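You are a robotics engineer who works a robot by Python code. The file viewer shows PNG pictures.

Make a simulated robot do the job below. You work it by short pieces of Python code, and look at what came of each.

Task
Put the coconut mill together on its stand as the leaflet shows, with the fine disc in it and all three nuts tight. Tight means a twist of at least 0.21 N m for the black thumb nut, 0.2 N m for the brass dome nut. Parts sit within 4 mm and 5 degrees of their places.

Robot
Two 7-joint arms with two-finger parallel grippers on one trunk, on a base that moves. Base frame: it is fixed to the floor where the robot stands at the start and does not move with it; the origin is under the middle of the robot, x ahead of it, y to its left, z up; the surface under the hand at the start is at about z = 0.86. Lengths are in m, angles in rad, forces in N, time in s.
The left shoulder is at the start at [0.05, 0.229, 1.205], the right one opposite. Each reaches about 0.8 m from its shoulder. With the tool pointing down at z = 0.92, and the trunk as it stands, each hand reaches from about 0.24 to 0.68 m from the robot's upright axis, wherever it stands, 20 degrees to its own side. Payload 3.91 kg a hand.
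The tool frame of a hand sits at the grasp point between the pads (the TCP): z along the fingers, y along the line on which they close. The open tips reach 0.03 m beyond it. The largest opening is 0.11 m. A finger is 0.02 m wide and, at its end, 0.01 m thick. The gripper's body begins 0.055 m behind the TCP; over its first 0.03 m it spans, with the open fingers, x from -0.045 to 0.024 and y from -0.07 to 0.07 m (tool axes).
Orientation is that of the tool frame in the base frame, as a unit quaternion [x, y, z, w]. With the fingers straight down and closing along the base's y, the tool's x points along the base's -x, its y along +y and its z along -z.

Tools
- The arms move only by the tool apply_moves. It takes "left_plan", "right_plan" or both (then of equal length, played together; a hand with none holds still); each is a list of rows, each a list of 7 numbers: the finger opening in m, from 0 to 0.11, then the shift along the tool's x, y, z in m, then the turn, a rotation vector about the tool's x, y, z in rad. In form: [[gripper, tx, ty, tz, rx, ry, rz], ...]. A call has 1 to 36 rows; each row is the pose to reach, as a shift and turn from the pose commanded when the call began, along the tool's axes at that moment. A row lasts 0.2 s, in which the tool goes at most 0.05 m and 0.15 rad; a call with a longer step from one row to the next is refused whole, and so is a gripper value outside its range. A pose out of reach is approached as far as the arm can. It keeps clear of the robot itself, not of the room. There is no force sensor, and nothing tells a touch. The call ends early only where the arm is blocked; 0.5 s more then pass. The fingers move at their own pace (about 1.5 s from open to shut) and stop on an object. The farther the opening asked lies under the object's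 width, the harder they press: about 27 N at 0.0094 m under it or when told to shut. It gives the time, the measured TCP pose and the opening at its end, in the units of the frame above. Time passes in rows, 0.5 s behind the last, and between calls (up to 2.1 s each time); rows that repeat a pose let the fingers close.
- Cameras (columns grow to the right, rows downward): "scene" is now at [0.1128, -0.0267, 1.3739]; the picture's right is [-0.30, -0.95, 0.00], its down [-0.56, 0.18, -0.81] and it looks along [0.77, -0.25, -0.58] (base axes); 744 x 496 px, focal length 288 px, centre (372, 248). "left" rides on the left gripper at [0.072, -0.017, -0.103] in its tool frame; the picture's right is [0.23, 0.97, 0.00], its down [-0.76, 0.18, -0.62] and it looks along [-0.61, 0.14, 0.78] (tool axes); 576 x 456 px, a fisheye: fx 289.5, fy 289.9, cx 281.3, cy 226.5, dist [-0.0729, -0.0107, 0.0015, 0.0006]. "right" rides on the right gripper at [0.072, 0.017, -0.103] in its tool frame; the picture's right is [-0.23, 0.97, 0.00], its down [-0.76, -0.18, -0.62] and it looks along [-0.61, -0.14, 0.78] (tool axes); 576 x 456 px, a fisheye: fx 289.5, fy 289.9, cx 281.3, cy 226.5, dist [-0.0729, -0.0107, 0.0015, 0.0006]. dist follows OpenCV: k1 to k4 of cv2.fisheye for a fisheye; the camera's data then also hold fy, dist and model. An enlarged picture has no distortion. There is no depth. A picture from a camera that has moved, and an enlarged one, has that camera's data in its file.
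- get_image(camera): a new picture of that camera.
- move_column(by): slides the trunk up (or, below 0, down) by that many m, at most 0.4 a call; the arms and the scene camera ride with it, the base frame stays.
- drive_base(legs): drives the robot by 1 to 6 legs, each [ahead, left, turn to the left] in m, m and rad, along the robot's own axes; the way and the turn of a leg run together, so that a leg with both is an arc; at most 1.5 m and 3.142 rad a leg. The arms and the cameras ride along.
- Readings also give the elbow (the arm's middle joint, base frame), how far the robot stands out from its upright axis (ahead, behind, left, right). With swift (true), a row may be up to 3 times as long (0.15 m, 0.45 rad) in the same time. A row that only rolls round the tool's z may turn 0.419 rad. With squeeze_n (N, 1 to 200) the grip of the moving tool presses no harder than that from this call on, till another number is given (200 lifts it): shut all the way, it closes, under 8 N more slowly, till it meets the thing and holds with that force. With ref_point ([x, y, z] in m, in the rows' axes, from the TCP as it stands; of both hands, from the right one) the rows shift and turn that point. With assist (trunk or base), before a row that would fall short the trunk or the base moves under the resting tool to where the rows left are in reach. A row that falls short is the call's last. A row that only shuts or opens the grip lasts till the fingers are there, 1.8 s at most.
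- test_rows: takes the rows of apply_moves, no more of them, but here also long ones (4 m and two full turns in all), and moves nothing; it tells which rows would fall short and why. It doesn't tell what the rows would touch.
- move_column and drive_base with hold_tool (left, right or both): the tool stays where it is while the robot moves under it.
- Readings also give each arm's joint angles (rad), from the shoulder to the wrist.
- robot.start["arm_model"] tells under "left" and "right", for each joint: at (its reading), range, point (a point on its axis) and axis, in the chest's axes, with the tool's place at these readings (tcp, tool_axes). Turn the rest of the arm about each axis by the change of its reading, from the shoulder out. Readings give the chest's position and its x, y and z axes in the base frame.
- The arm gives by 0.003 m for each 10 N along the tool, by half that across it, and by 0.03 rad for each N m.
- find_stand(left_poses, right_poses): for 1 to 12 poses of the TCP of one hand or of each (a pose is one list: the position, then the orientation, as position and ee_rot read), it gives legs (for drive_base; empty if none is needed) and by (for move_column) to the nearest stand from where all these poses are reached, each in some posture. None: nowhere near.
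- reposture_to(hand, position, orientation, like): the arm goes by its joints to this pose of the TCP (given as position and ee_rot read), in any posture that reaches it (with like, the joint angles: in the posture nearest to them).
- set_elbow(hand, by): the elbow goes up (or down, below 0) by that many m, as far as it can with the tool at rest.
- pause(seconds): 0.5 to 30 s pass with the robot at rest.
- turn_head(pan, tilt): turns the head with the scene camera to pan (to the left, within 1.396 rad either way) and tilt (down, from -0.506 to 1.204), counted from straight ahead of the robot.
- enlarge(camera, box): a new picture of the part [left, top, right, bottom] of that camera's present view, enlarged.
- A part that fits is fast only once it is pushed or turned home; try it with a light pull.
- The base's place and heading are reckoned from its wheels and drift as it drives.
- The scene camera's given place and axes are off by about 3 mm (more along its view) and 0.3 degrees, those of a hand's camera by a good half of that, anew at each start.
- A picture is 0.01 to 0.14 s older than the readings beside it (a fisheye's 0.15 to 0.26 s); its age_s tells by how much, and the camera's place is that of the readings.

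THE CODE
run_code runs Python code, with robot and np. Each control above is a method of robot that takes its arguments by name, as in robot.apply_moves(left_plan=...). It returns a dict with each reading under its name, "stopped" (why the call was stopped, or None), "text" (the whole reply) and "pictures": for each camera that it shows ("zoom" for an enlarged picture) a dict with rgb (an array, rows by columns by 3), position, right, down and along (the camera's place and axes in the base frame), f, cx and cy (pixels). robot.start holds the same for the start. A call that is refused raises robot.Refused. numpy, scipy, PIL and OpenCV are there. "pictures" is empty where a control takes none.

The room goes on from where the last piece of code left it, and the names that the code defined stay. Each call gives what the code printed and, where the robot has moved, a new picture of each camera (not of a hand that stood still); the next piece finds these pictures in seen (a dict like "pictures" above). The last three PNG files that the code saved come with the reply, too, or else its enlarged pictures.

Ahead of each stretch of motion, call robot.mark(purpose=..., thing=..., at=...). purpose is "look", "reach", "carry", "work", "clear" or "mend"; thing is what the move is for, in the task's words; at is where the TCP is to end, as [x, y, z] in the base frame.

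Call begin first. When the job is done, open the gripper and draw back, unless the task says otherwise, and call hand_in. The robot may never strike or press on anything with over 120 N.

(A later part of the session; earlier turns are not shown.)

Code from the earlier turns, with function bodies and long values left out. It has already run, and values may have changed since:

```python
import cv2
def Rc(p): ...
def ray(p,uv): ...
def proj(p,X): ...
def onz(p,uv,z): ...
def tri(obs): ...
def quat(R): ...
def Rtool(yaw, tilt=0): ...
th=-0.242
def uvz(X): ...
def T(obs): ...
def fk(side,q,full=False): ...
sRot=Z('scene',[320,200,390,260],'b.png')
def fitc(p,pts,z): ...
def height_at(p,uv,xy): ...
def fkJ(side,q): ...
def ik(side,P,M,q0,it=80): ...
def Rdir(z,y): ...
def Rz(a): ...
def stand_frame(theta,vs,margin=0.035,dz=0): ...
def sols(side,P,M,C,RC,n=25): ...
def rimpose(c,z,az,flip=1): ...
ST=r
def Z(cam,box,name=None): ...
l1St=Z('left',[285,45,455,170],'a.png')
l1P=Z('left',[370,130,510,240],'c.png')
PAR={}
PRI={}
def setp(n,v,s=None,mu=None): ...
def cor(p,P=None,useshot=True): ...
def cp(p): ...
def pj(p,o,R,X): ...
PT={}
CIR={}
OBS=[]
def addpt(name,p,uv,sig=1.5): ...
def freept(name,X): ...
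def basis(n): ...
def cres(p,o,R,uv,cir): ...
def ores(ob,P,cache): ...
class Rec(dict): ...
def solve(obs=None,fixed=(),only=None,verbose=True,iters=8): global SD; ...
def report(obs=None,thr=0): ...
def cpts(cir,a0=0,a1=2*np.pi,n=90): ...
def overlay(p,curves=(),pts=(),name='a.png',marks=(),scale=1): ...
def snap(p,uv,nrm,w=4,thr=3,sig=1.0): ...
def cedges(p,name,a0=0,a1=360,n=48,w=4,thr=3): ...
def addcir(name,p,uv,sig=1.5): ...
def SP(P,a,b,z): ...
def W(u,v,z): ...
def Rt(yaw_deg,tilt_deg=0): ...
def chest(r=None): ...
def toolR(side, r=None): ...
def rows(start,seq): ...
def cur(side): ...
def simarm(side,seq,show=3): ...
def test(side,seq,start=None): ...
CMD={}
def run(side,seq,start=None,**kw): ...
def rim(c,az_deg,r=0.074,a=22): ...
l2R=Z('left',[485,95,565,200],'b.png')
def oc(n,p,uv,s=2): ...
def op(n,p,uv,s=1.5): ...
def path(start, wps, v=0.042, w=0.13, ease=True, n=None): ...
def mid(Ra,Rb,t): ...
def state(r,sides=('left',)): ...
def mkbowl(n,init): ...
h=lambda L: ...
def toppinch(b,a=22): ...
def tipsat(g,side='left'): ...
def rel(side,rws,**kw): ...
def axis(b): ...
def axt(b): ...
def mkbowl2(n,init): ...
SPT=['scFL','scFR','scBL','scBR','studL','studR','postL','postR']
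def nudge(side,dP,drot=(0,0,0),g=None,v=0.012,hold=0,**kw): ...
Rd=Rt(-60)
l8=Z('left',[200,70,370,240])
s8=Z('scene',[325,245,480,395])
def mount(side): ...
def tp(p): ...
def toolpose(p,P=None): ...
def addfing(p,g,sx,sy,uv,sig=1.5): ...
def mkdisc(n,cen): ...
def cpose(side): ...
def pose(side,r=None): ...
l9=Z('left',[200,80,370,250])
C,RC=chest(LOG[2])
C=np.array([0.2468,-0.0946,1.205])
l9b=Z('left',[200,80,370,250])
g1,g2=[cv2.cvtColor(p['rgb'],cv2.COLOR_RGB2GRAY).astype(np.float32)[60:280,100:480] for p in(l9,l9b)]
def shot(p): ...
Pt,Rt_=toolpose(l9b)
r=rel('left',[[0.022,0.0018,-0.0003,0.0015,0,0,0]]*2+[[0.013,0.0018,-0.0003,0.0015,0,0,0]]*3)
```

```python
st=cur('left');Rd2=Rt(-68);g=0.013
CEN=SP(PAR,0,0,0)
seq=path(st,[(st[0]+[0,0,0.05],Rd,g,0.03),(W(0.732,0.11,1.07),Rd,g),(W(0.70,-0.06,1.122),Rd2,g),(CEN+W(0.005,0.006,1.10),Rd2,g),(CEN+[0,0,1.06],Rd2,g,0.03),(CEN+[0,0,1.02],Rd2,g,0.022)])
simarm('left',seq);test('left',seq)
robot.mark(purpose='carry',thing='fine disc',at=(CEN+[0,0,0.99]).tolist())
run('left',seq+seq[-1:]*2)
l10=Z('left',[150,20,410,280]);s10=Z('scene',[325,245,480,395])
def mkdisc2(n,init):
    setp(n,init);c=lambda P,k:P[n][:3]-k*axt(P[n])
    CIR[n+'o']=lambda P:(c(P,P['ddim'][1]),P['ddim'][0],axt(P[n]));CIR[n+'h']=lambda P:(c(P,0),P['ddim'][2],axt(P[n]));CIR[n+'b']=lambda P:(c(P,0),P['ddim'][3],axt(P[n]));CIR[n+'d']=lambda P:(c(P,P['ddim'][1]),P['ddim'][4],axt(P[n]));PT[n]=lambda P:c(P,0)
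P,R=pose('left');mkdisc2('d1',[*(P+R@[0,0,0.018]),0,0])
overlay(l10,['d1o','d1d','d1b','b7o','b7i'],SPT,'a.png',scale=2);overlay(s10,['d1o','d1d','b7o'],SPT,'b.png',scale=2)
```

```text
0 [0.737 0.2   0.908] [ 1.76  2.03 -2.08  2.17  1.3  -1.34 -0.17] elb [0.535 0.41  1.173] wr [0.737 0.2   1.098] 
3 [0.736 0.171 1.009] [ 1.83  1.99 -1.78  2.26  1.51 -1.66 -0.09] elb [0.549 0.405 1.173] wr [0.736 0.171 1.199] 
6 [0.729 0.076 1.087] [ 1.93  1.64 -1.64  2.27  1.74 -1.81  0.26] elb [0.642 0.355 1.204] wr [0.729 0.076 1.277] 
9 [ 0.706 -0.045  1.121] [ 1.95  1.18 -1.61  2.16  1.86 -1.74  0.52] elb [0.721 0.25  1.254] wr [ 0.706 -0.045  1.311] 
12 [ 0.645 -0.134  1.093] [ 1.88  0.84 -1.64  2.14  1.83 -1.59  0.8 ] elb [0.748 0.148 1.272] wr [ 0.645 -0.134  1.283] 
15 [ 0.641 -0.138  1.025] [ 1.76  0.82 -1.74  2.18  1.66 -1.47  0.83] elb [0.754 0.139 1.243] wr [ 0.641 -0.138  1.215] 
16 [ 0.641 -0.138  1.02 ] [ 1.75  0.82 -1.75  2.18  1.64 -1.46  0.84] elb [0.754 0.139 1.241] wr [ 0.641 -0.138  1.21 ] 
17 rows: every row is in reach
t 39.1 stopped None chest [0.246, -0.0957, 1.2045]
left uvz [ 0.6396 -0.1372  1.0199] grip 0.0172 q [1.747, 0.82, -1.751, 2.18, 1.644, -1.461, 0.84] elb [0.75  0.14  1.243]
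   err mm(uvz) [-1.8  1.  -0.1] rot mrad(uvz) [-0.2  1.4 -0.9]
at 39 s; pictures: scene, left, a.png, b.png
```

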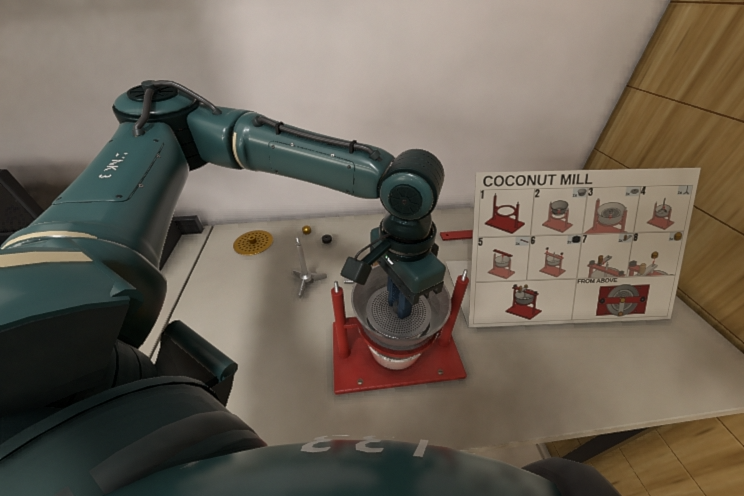

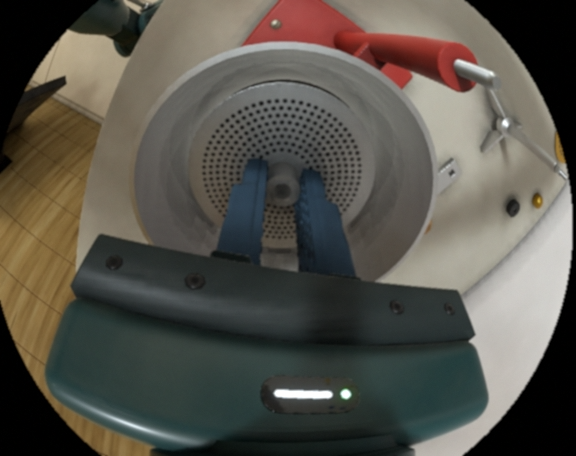

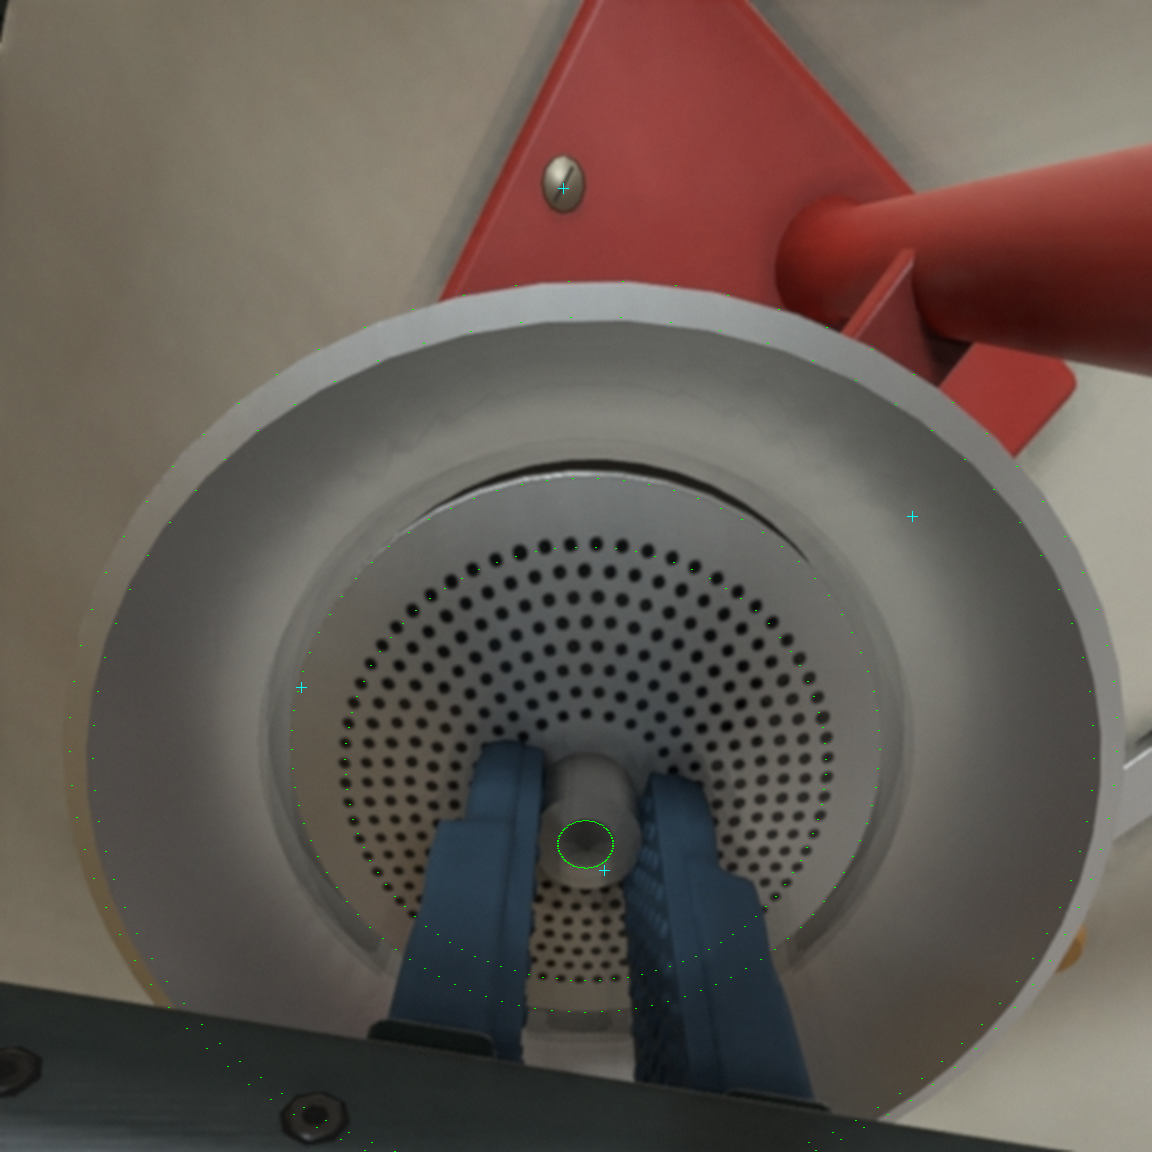

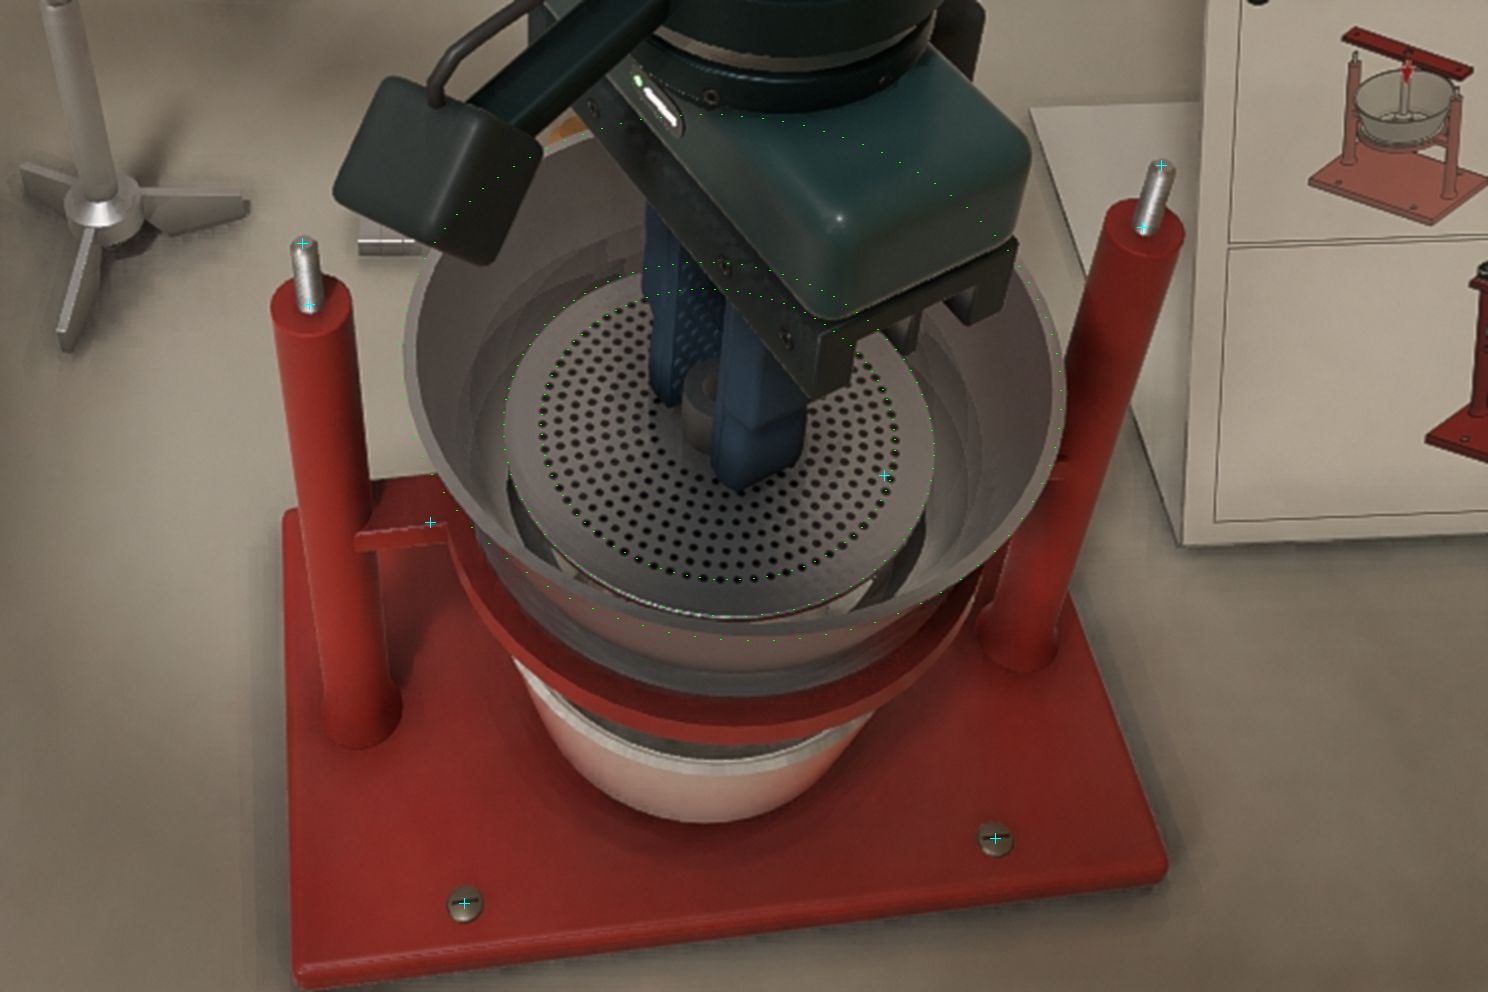

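```python
for n,uv in dict(scFL=(464,904),scFR=(995,838),studL=(304,243),studR=(1161,165)).items(): addpt(n,s10,h(uv),1.2)
for n,uv in dict(scFL=(465,904),scFR=(995,838),studL=(305,244),studR=(1161,166)).items(): addpt(n,s8,h(uv),1.2)
addpt('scFL',l10,h((564,184)),1.2)
addcir('d1d',l10,h([(596,544),(495,559),(412,609),(360,683),(345,762),(362,854),(397,901),(545,977),(615,977),(786,883),(824,795),(821,697),(772,623),(695,567)]),1)
addpt('d1',l10,h((587,842)),2)
addcir('d1d',s10,h([(541,416),(553,475),(608,542),(722,579),(816,561),(877,505),(895,440),(874,375),(563,351),(620,308)]),1)
addcir('b7o',l10,cedges(l10,'b7o',30,240,26,w=3),1.5);addcir('b7i',l10,cedges(l10,'b7i',30,240,26,w=3),1.5)
addcir('b7o',s8,cedges(s8,'b7o',0,350,36,w=3),1.5);addcir('b7l',s8,h([(700,368),(620,385),(560,440),(800,392),(870,460),(887,530),(868,590)]),1.5)
addcir('b7o',s10,cedges(s10,'b7o',80,280,20,w=3),1.5)
solve(iters=10,verbose=False);report(thr=1.8)
for k in('cam_left','cam_scene','stand','b7','d1','ledge'):print(k,PAR[k],SD[k]*1000)
bb=PAR['b7'][:3]-0.0625*axt(PAR['b7']);dd=PAR['d1'][:3]-0.0177*axt(PAR['d1']);print(uvz(bb),uvz(dd),uvz(bb-dd))
```

```text
p postR right 832 n 2 rms px 2.42 [-0.7  3.3]
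c ledge left 516 n 10 rms px 2.12 mean -0.86
c ringi scene 893 n 5 rms px 2.54 mean -2.05
cam_left [-0.0001 -0.0009 -0.0008 -0.0022 -0.0006  0.001 ] [0.2631 0.3836 1.1737 1.6064 1.642  1.6668]
cam_scene [-0.0026  0.0007  0.0007 -0.006  -0.0019 -0.0024] [1.118  1.0802 1.2869 1.5807 1.7357 1.5474]
stand [ 0.5898 -0.2878 -0.2485] [0.5679 0.6726 2.1752]
b7 [ 0.5897 -0.2886  1.0155  0.0091 -0.0118] [0.599  0.7241 1.1845 4.1933 4.4941]
d1 [ 0.5878 -0.2862  1.0025  0.0093 -0.0053] [0.6308 0.7685 1.2502 9.0883 9.4174]
ledge [0.0438 0.0647] [0.187  0.5091]
[ 0.6409 -0.1383  0.953 ] [ 0.6391 -0.1369  0.9848] [ 0.0018 -0.0013 -0.0317]
at 39 s; pictures: none, as the robot has not moved
```

```python
P10=pose('left')[0].copy();st=CMD['left'];d=bb-dd;dl=np.array([d[0],d[1],0])
seq=path(st,[(st[0]+dl+[0,0,-0.014],st[1],g,0.010),(st[0]+dl+[0,0,d[2]-0.001],st[1],g,0.006)])
run('left',seq+seq[-1:],start=st);print('moved',uvz(pose('left')[0]-P10))
l11=Z('left',[150,20,410,280]);s11=Z('scene',[325,245,480,395])
mkdisc2('d2',[*(bb+[0,0,0.0177]),0,0])
overlay(l11,['d2o','d2d','d2b','b7o','b7i'],SPT,'a.png',scale=2);overlay(s11,['d2o','d2d','b7o'],SPT,'b.png',scale=2)
```

```text
t 40.9 stopped None chest [0.2461, -0.0951, 1.207]
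left uvz [ 0.642  -0.1384  0.9881] grip 0.0172 q [1.689, 0.813, -1.806, 2.168, 1.557, -1.401, 0.84] elb [0.755 0.136 1.229]
   err mm(uvz) [-1.3  1.1  0.9] rot mrad(uvz) [-4.  -0.1 -1.5]
moved [ 0.0024 -0.0012 -0.0317]
at 41 s; pictures: scene, left, a.png, b.png
```

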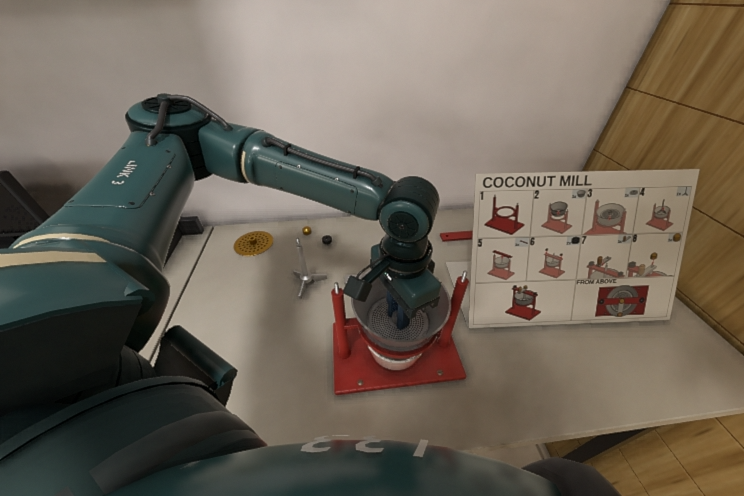

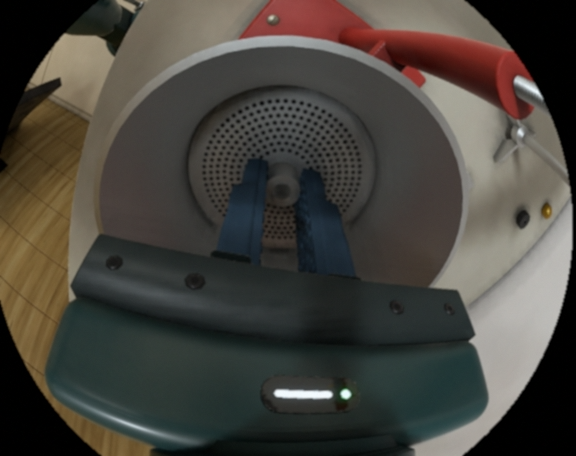

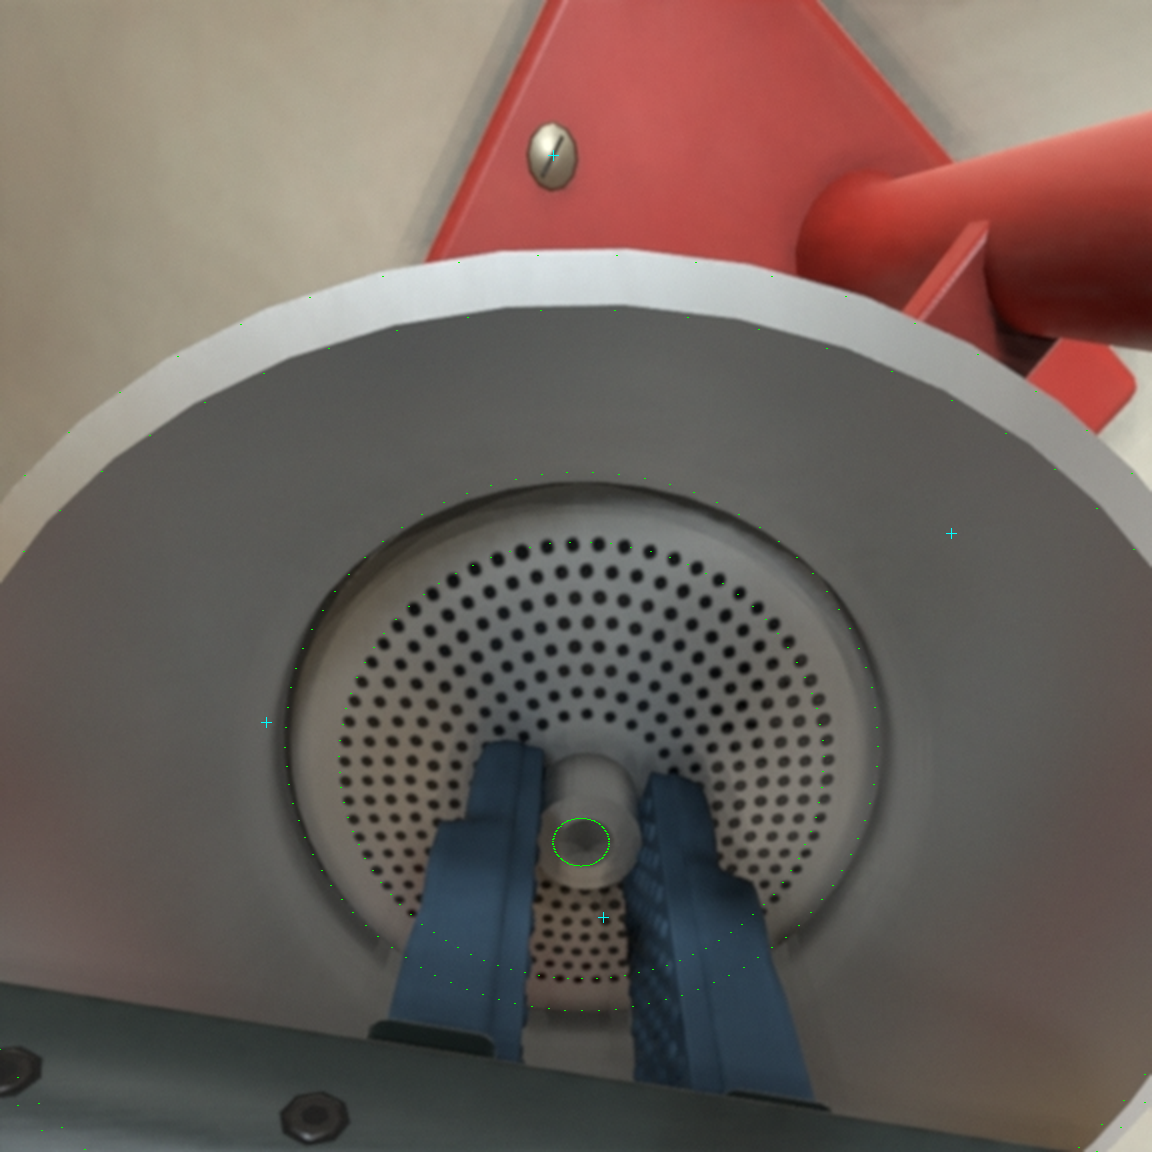

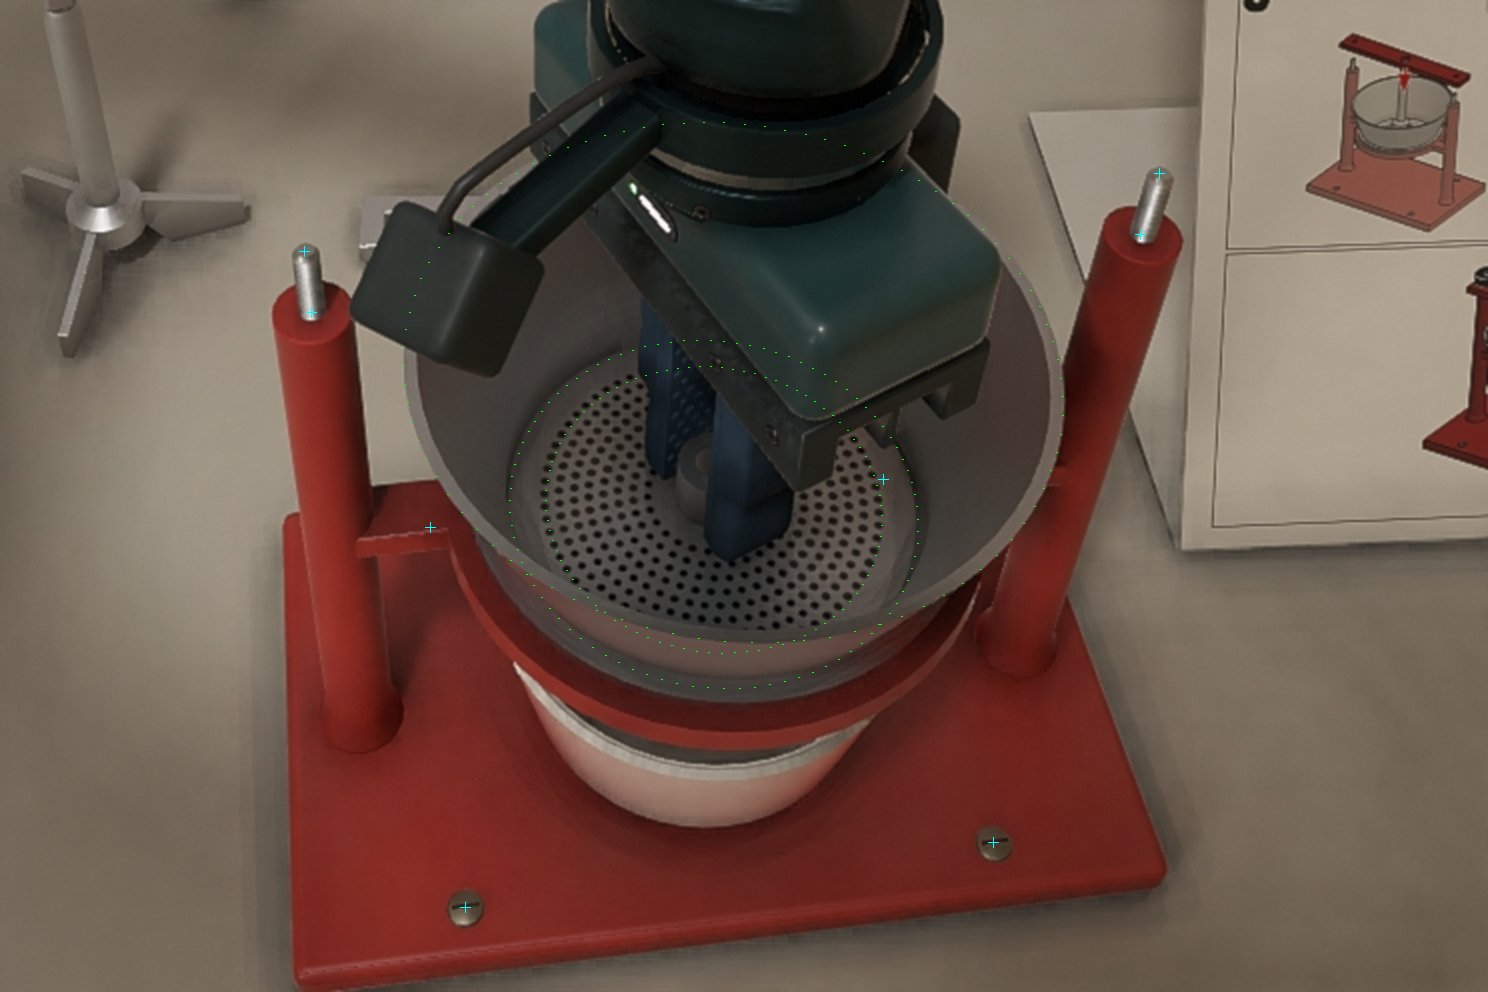

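```python
sR=Z('scene',[280,230,340,305],'a.png');lR=Z('left',[485,110,570,200],'b.png');sR2=Z('scene',[290,232,310,252],'c.png')
```

```text
at 41 s; pictures: a.png, b.png, c.png
```

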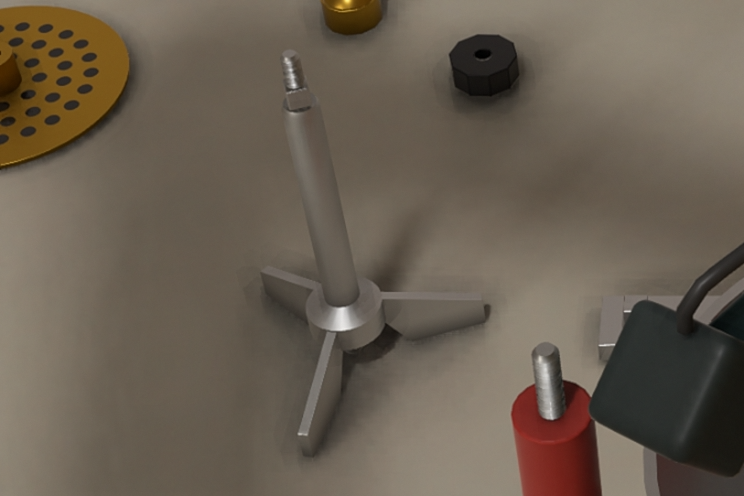

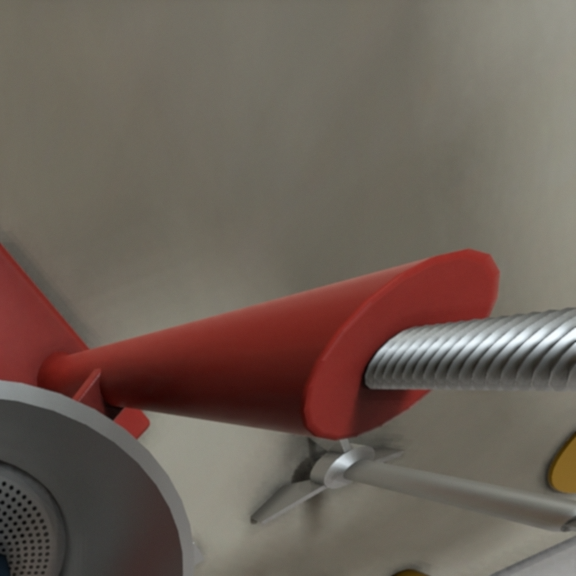

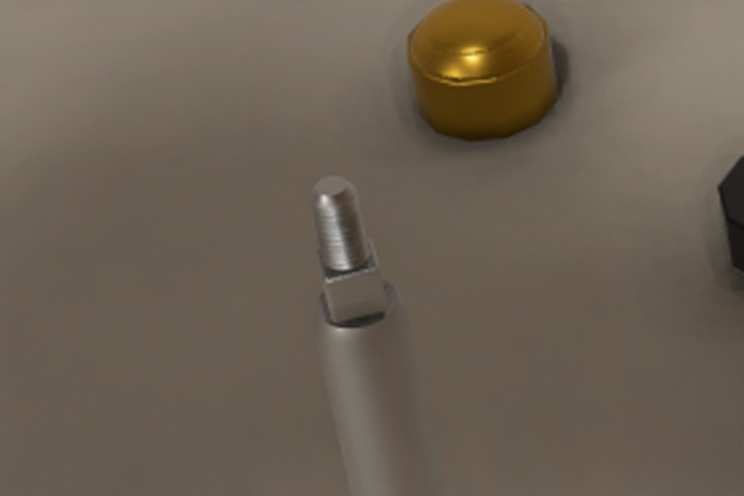

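```python
setp('rdim',[0.012,0.110,0.049,0.112,0.0145,0.004])  # hub radius, tip->hub shoulder, blade length, tip->blade top, tip->square top, square half
def mkrot(n,init,tilt=1e-5):
    setp(n,init,np.array([1,1,1,tilt,tilt,10.]))
    def F(P,a,b,d):
        q=P[n];e1,e2,e3=basis(axt(q));c,s=np.cos(q[5]),np.sin(q[5]);return q[:3]+(c*a-s*b)*e1+(s*a+c*b)*e2-d*e3
    PT[n+'t']=lambda P:F(P,0,0,0);PT[n+'pin']=lambda P:F(P,0,0,0.1375)
    CIR[n+'h']=lambda P:(F(P,0,0,P['rdim'][1]),P['rdim'][0],axt(P[n]))
    for k in range(3): PT[n+'b%d'%k]=lambda P,k=k:F(P,P['rdim'][2]*np.cos(k*2*np.pi/3),P['rdim'][2]*np.sin(k*2*np.pi/3),P['rdim'][3])
    for k in range(4): PT[n+'s%d'%k]=lambda P,k=k:F(P,P['rdim'][5]*2**.5*np.cos(k*np.pi/2+np.pi/4),P['rdim'][5]*2**.5*np.sin(k*np.pi/2+np.pi/4),P['rdim'][4])
    return F
Fr0=mkrot('r0',[*PAR['pt_rtip'],0,0,th-np.pi/2-0.1],0.02)
addpt('r0t',sR,(289,54));addpt('r0t',sR2,(332,185),4);addpt('r0t',l1P,(347,316),2);addpt('r0t',sRot,(273,50),2);addpt('r0t',l1St,(527,543),2)
addpt('r0b0',sR,(482,297));addpt('r0b1',sR,(264,269));addpt('r0b2',sR,(303,434))
addpt('r0b0',l1P,(190,274),2);addpt('r0b2',l1P,(261,188),2)
addpt('r0b0',l2R,(300,438),2);addpt('r0b1',l2R,(366,556),3)
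addpt('r0b0',sRot,(416,333),2);addpt('r0b1',sRot,(208,306),2);addpt('r0b2',sRot,(255,429),2)
addcir('r0h',sR,[(305,305),(312,322),(345,332),(372,322),(381,300),(368,281)],1.5)
addcir('r0h',l2R,[(385,485),(400,460),(450,439),(478,445),(482,458),(405,501)],2)
addpt('r0s2',sR2,(374,268),4);addpt('r0s1',sR2,(324,281),4)
solve(iters=10,verbose=False);report([o for o in OBS if o[1].startswith('r0')])
for k in('r0','rdim'):print(k,PAR[k],SD[k]*1000)
print(uvz(PAR['r0'][:3]),'blade az in table frame',np.degrees(PAR['r0'][5]-th))
overlay(sR,['r0h'],['r0t','r0pin','r0b0','r0b1','r0b2','r0s0','r0s1','r0s2','r0s3'],'a.png',scale=2)
```

```text
p r0t scene 1906 n 2 rms px 0.27 [ 0.4 -0. ]
p r0t scene 4611 n 2 rms px 1.21 [0.2 1.7]
p r0t left 647 n 2 rms px 1.10 [-0.7  1.4]
p r0t scene 2382 n 2 rms px 0.58 [ 0.3 -0.7]
p r0t left 626 n 2 rms px 0.80 [0.  1.1]
p r0b0 scene 1906 n 2 rms px 0.98 [-1.2 -0.6]
p r0b1 scene 1906 n 2 rms px 0.06 [-0.1  0. ]
p r0b2 scene 1906 n 2 rms px 0.49 [0.4 0.6]
p r0b0 left 647 n 2 rms px 2.37 [-1.6  3. ]
p r0b2 left 647 n 2 rms px 0.56 [ 0.6 -0.5]
p r0b0 left 284 n 2 rms px 2.47 [ 3.2 -1.5]
p r0b1 left 284 n 2 rms px 1.35 [0.  1.9]
p r0b0 scene 2382 n 2 rms px 0.36 [-0.4  0.3]
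p r0b1 scene 2382 n 2 rms px 0.42 [-0.4  0.5]
p r0b2 scene 2382 n 2 rms px 0.73 [-0.5  0.9]
c r0h scene 1906 n 6 rms px 1.09 mean 0.08
c r0h left 284 n 6 rms px 0.46 mean -0.02
p r0s2 scene 4611 n 2 rms px 8.13 [-11.5  -1. ]
p r0s1 scene 4611 n 2 rms px 30.41 [43.   1.5]
r0 [ 0.817  -0.1684  0.9949 -0.0021 -0.0014 -1.5816] [1.2647 0.7327 1.3852 8.4743 3.0887 5.852 ]
rdim [ 0.013   0.1121  0.0467  0.1256  0.0152 -0.0016] [0.1924 0.8886 0.3115 0.9574 0.6354 0.5141]
[0.8335 0.0323 0.9949] blade az in table frame -76.75117430671688
at 41 s; pictures: a.png
```

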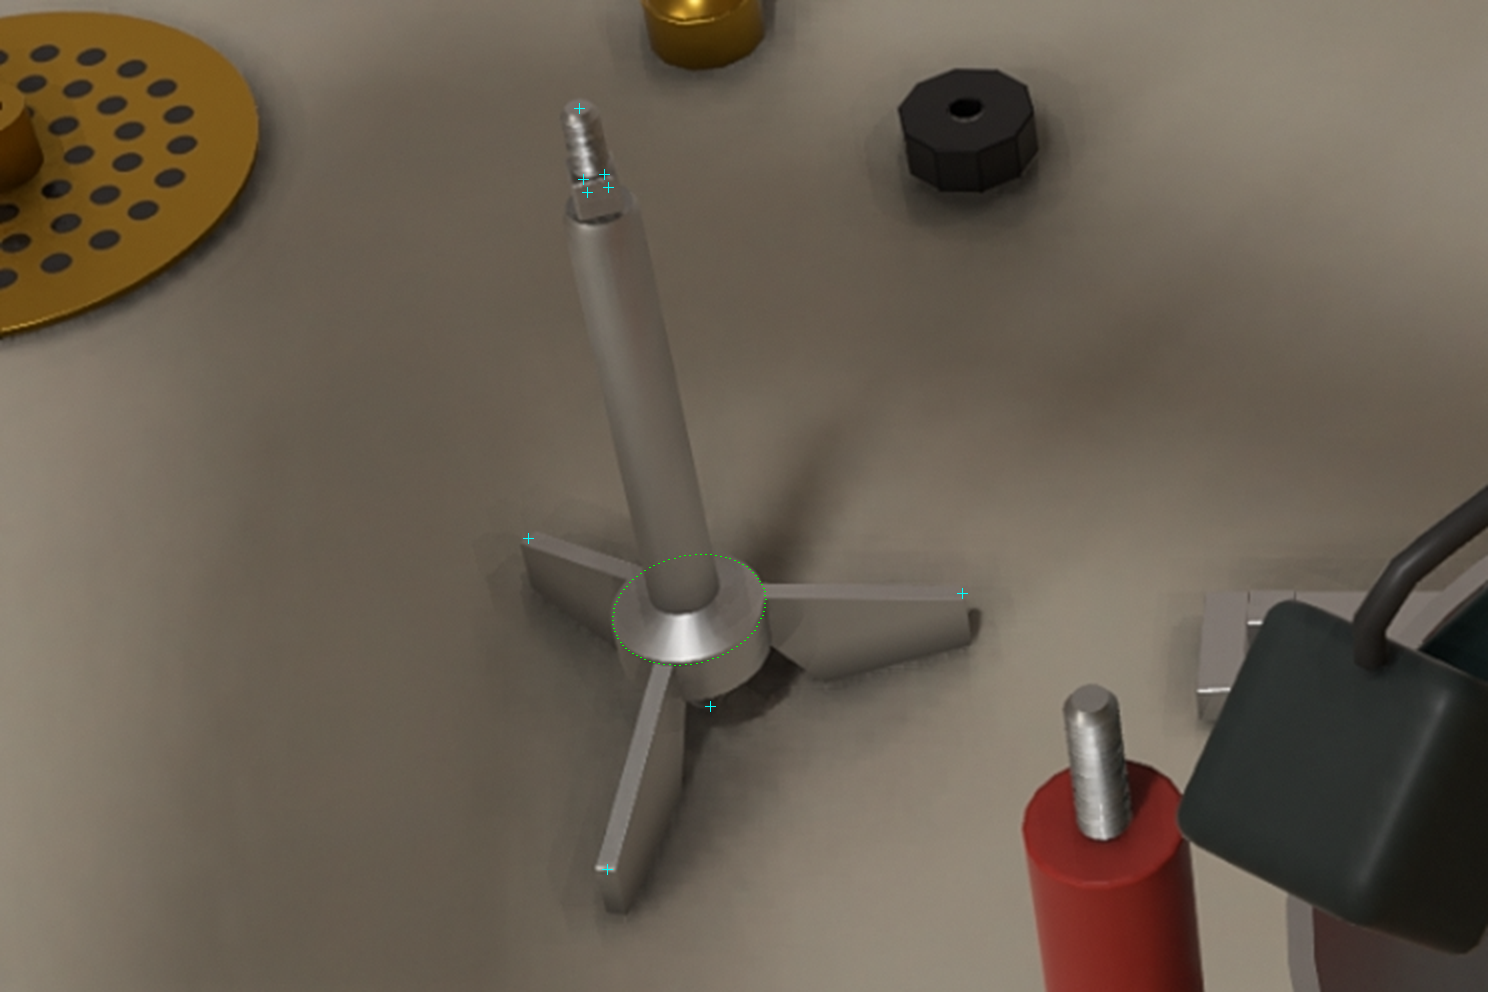

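```python
OBS[:]=[o for o in OBS if not o[1].startswith('r0s')]
addpt('r0s3',sR2,(374,268),4);addpt('r0s2',sR2,(324,281),4);PAR['rdim'][5]=0.004
solve(iters=8,verbose=False);print(PAR['rdim'],PAR['r0'])
st=CMD['left'];Pu=st[0]+[0,0,0.075]
robot.mark(purpose='clear',thing='fine disc',at=Pu.tolist())
run('left',[(st[0],st[1],0.03)]*2+path((st[0],st[1],0.03),[(Pu,st[1],0.03)],v=0.03),start=st)
l12=Z('left',[190,40,380,230])
Rr=Rt(-55);Pr=PAR['r0'][:3].copy();Pr[2]=0.970
robot.mark(purpose='reach',thing='rotor',at=Pr.tolist())
st=cur('left')
seq=path(st,[(W(0.74,-0.08,1.095),mid(st[1],Rr,0.5),0.03),(Pr+W(-0.008,-0.008,0.09),Rr,0.03),(Pr+[0,0,0.045],Rr,0.03,0.025)])
run('left',seq+seq[-1:]*2)
l13=Z('left',[190,70,380,260]);s13=Z('scene',[345,260,460,360])
overlay(l12,['d2d','d2b','d2h'],[],'a.png',scale=2);overlay(l13,['r0h'],['r0t','r0b0','r0b1','r0b2'],'b.png',scale=2);overlay(s13,['d2d','d2b','d2h','b7o'],[],'c.png',scale=2)
```

```text
[0.013  0.1121 0.0467 0.1257 0.0119 0.0032] [ 0.817  -0.1683  0.9949 -0.0024 -0.     -1.582 ]
t 43.0 stopped None chest [0.2462, -0.0952, 1.2069]
left uvz [ 0.6414 -0.138   1.0613] grip 0.03 q [1.813, 0.826, -1.681, 2.161, 1.747, -1.536, 0.819] elb [0.75  0.141 1.26 ]
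   err mm(uvz) [-1.8  1.5 -1. ] rot mrad(uvz) [-2.3  1.8 -1. ]
t 45.4 stopped None chest [0.2462, -0.0946, 1.2059]
left uvz [0.8334 0.0319 1.016 ] grip 0.03 q [1.728, 1.379, -1.747, 1.864, 1.595, -1.55, 0.197] elb [0.696 0.297 1.215]
   err mm(uvz) [-0.1 -0.5  1. ] rot mrad(uvz) [ 3.7  5.5 -8. ]
at 45 s; pictures: scene, left, a.png, b.png, c.png
```

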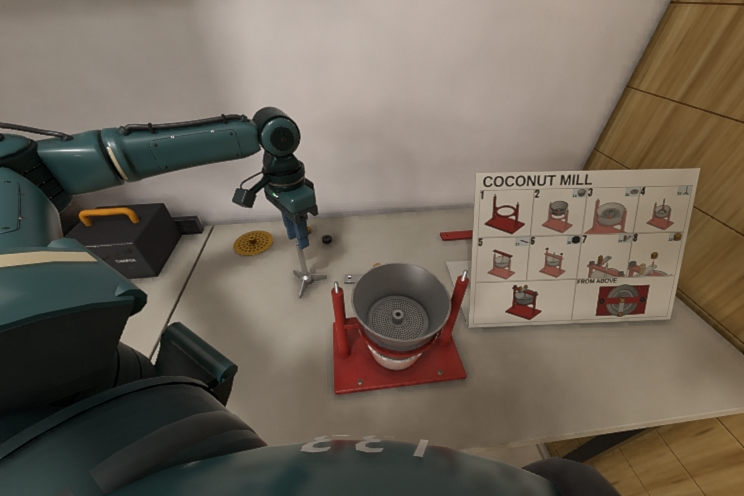

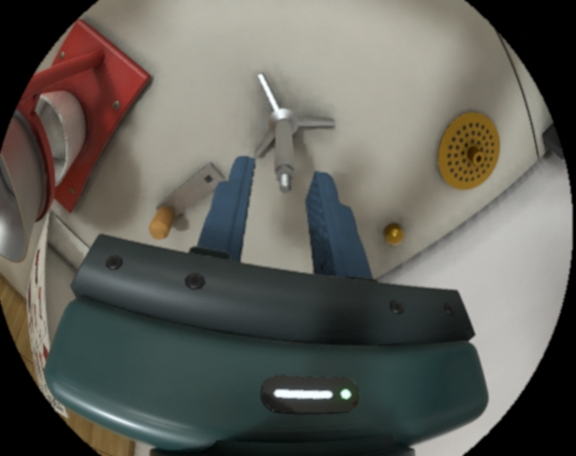

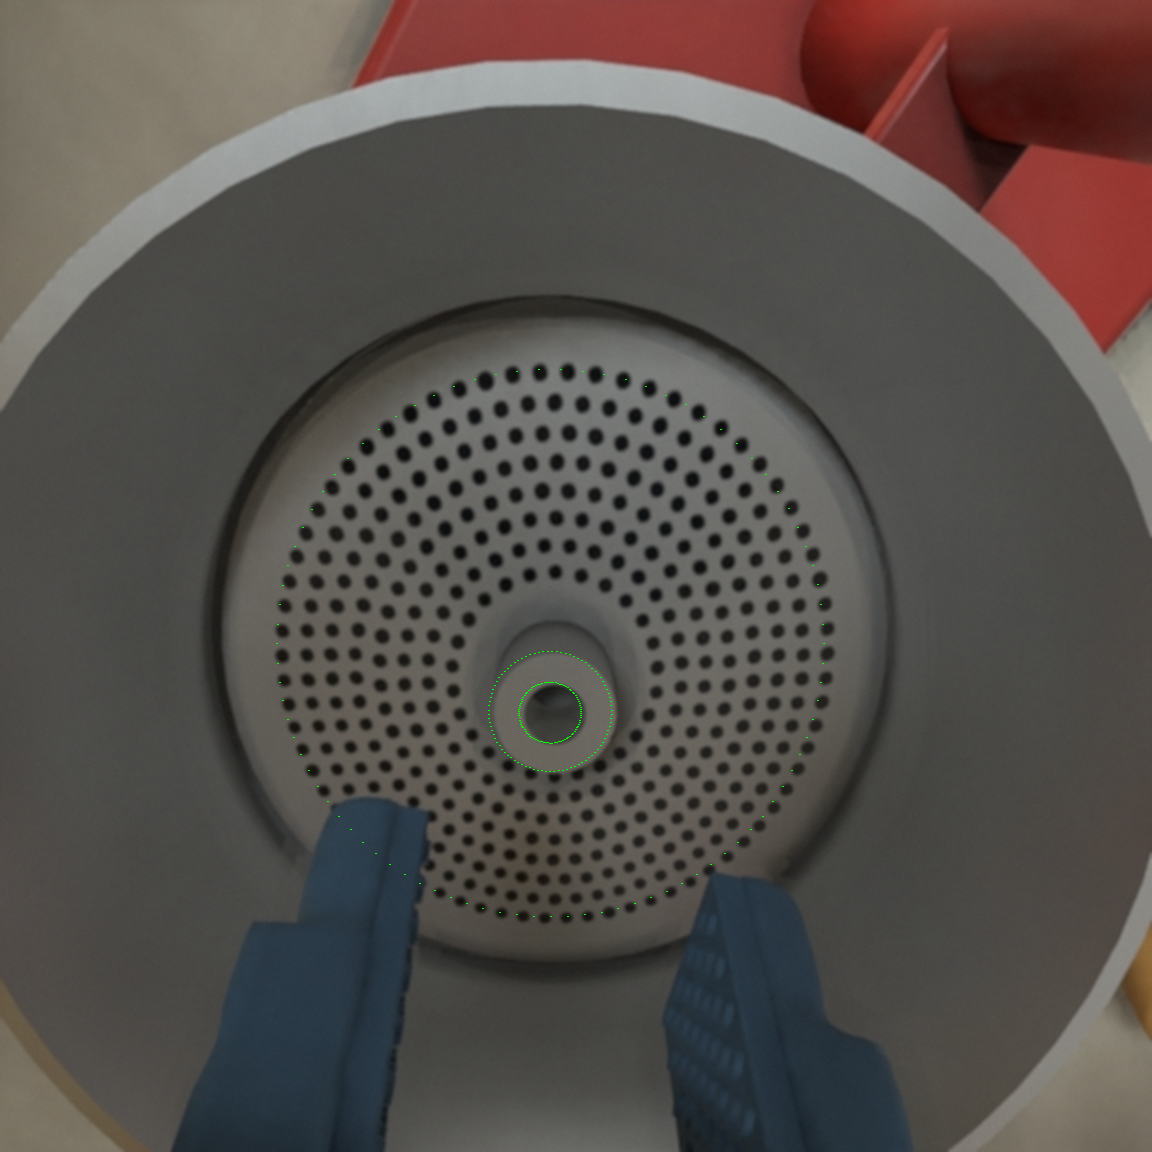

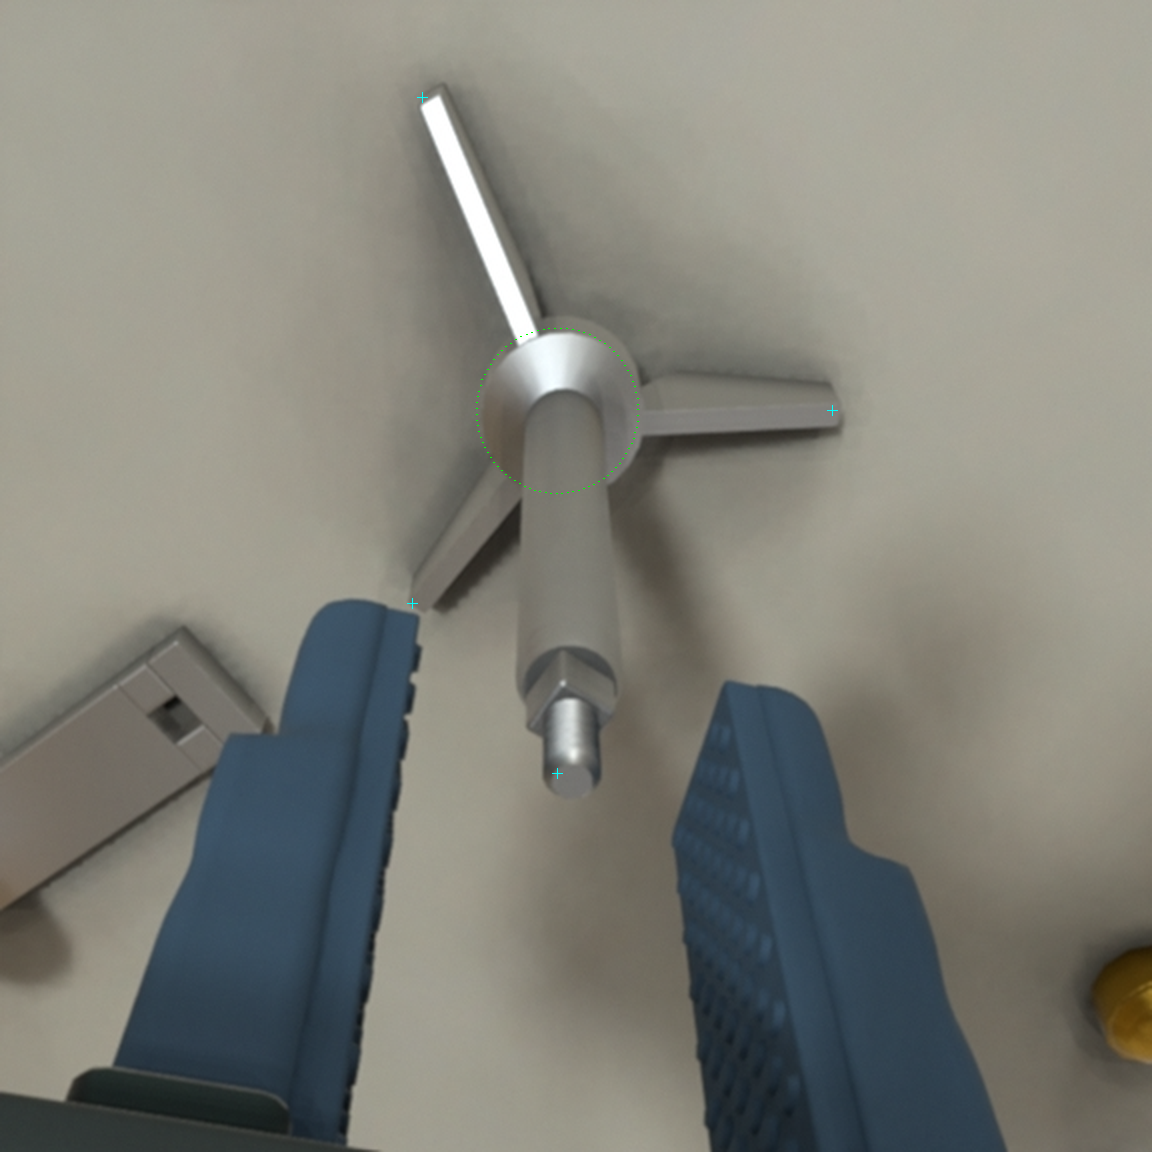

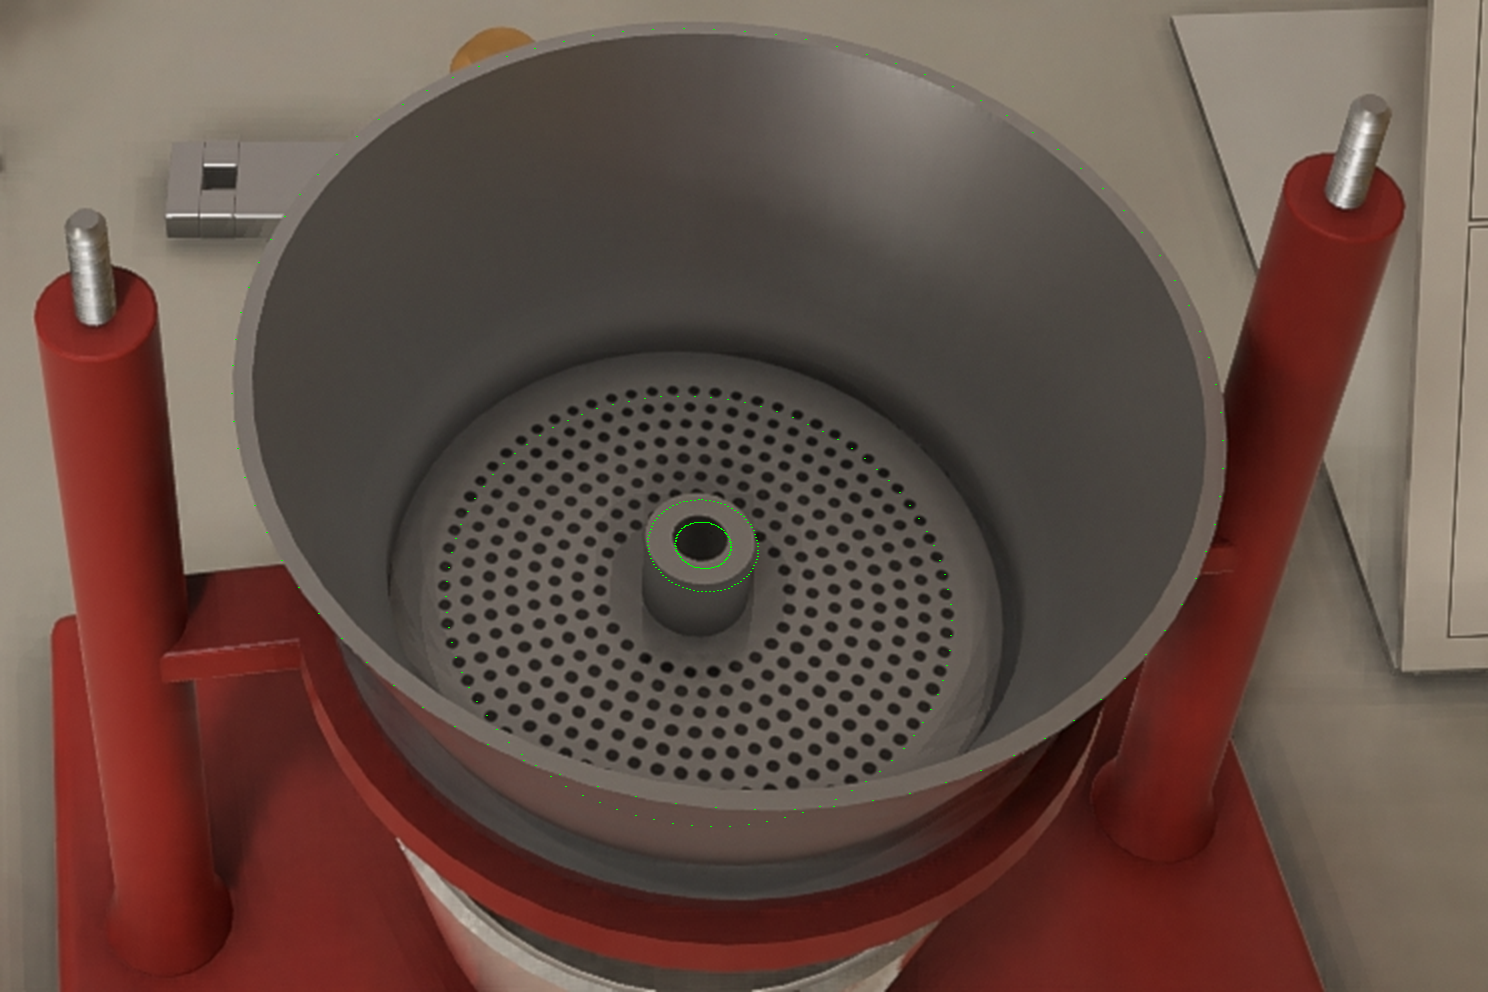

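```python
addpt('d2',l12,h((553,713)));addpt('d2',s13,h((700,537)))
addcir('d2d',l12,h([(568,371),(459,389),(367,446),(305,533),(282,631),(303,749),(439,891),(545,918),(651,900),(744,842),(808,747),(828,629),(804,530),(741,444),(649,387)]),1)
addcir('d2d',s13,h([(673,390),(554,419),(470,496),(444,587),(465,681),(527,731),(815,444+0)][:-1]+[(852,445),(920,519),(947,613),(924,705),(851,780)]),1)
addcir('d2h',s13,h([(645,535),(700,493),(756,540),(702,583)]))
for n,uv in dict(studL=(86,216),studR=(1370,102)).items(): addpt(n,s13,h(uv),1.2)
addcir('postLc',s13,h([(35,318),(60,278),(135,272),(157,308),(100,360)]),1.5);addcir('postRc',s13,h([(1283,190),(1320,154),(1390,176),(1404,207),(1350,242)]),1.5)
addcir('b7o',s13,cedges(s13,'b7o',0,350,36,w=3),1.5)
addpt('r0t',l13,h((572,779)),1.5);addpt('r0b2',l13,h((430,100)));addpt('r0b1',l13,h((838,415)));addpt('r0b0',l13,h((420,606)),2.5)
addcir('r0h',l13,h([(482,410),(515,347),(563,332),(615,352),(643,410),(625,467),(495,460)]))
addpt('sq',l13,h((175,719)),2);addpt('sq',s13,h((220,176)),2)
addpt('r0s2',l13,h((566,684)),2);addpt('r0s1',l13,h((616,712)),3);addpt('r0s3',l13,h((528,728)),3)
addfing(l13,0.03,1,-1,h((419,616)));addfing(l13,0.03,1,1,h((727,682)));addfing(l13,0.03,-1,1,h((672,845)),2)
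solve(iters=8,verbose=False);report(thr=1.9)
for k in('cam_left','cam_scene','stand','stdim','d2','b7','r0','rdim'):print(k,PAR[k],SD[k]*1000)
Pt,Rt_=toolpose(l13);print('tip in tool',Rt_.T@(PAR['r0'][:3]-Pt),'tool',Pt,pose('left')[0],'axis in tool',Rt_.T@[0,0,1])
l13c=Z('left',[140,150,240,250],'a.png');l13d=Z('left',[372,212,416,256],'b.png');s13d=Z('scene',[298,222,340,250],'c.png')
```

```text
p postR right 832 n 2 rms px 2.36 [-0.6  3.3]
c ledge left 516 n 10 rms px 2.09 mean -0.88
c ringi scene 893 n 5 rms px 2.55 mean -2.05
p r0t scene 4611 n 2 rms px 1.91 [-1.7  2.1]
p r0b0 left 647 n 2 rms px 2.47 [-1.6  3.1]
p r0b0 left 284 n 2 rms px 2.59 [ 3.3 -1.6]
c d2d scene 1430 n 11 rms px 2.48 mean -0.76
cam_left [-0.0001 -0.001  -0.0008 -0.0022 -0.0006  0.0015] [0.2477 0.3673 1.138  1.4979 1.5596 1.5711]
cam_scene [-0.0028  0.0009  0.0007 -0.0057 -0.0019 -0.0026] [1.0446 1.0197 1.2368 1.5122 1.6436 1.4634]
stand [ 0.5899 -0.2878 -0.2487] [0.526  0.6372 2.0792]
stdim [0.094  0.0701 0.0573 0.8702 1.0426 1.0627 0.9646 0.0686 0.0566] [0.2176 0.1999 0.2482 1.1702 1.0389 1.0336 1.1061 0.2702 0.2209]
d2 [ 0.5905 -0.2876  0.9709  0.0005 -0.0012] [0.7093 0.7684 1.4058 7.6868 7.9224]
b7 [ 0.5896 -0.2884  1.0153  0.014  -0.014 ] [0.5523 0.6778 1.1344 3.2427 3.5036]
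r0 [ 0.818  -0.1682  0.9942  0.0031  0.0003 -1.584 ] [0.7993 0.6662 1.2236 3.8467 2.5543 4.5854]
rdim [0.013  0.1117 0.0468 0.1252 0.0119 0.0032] [0.1383 0.6465 0.2373 0.6535 0.5373 0.2109]
tip in tool [-0.0002  0.002   0.0215] tool [ 0.8161 -0.1689  1.0158] [ 0.8167 -0.1688  1.016 ] axis in tool [ 0.0066 -0.0026 -1.    ]
at 45 s; pictures: a.png, b.png, c.png
```

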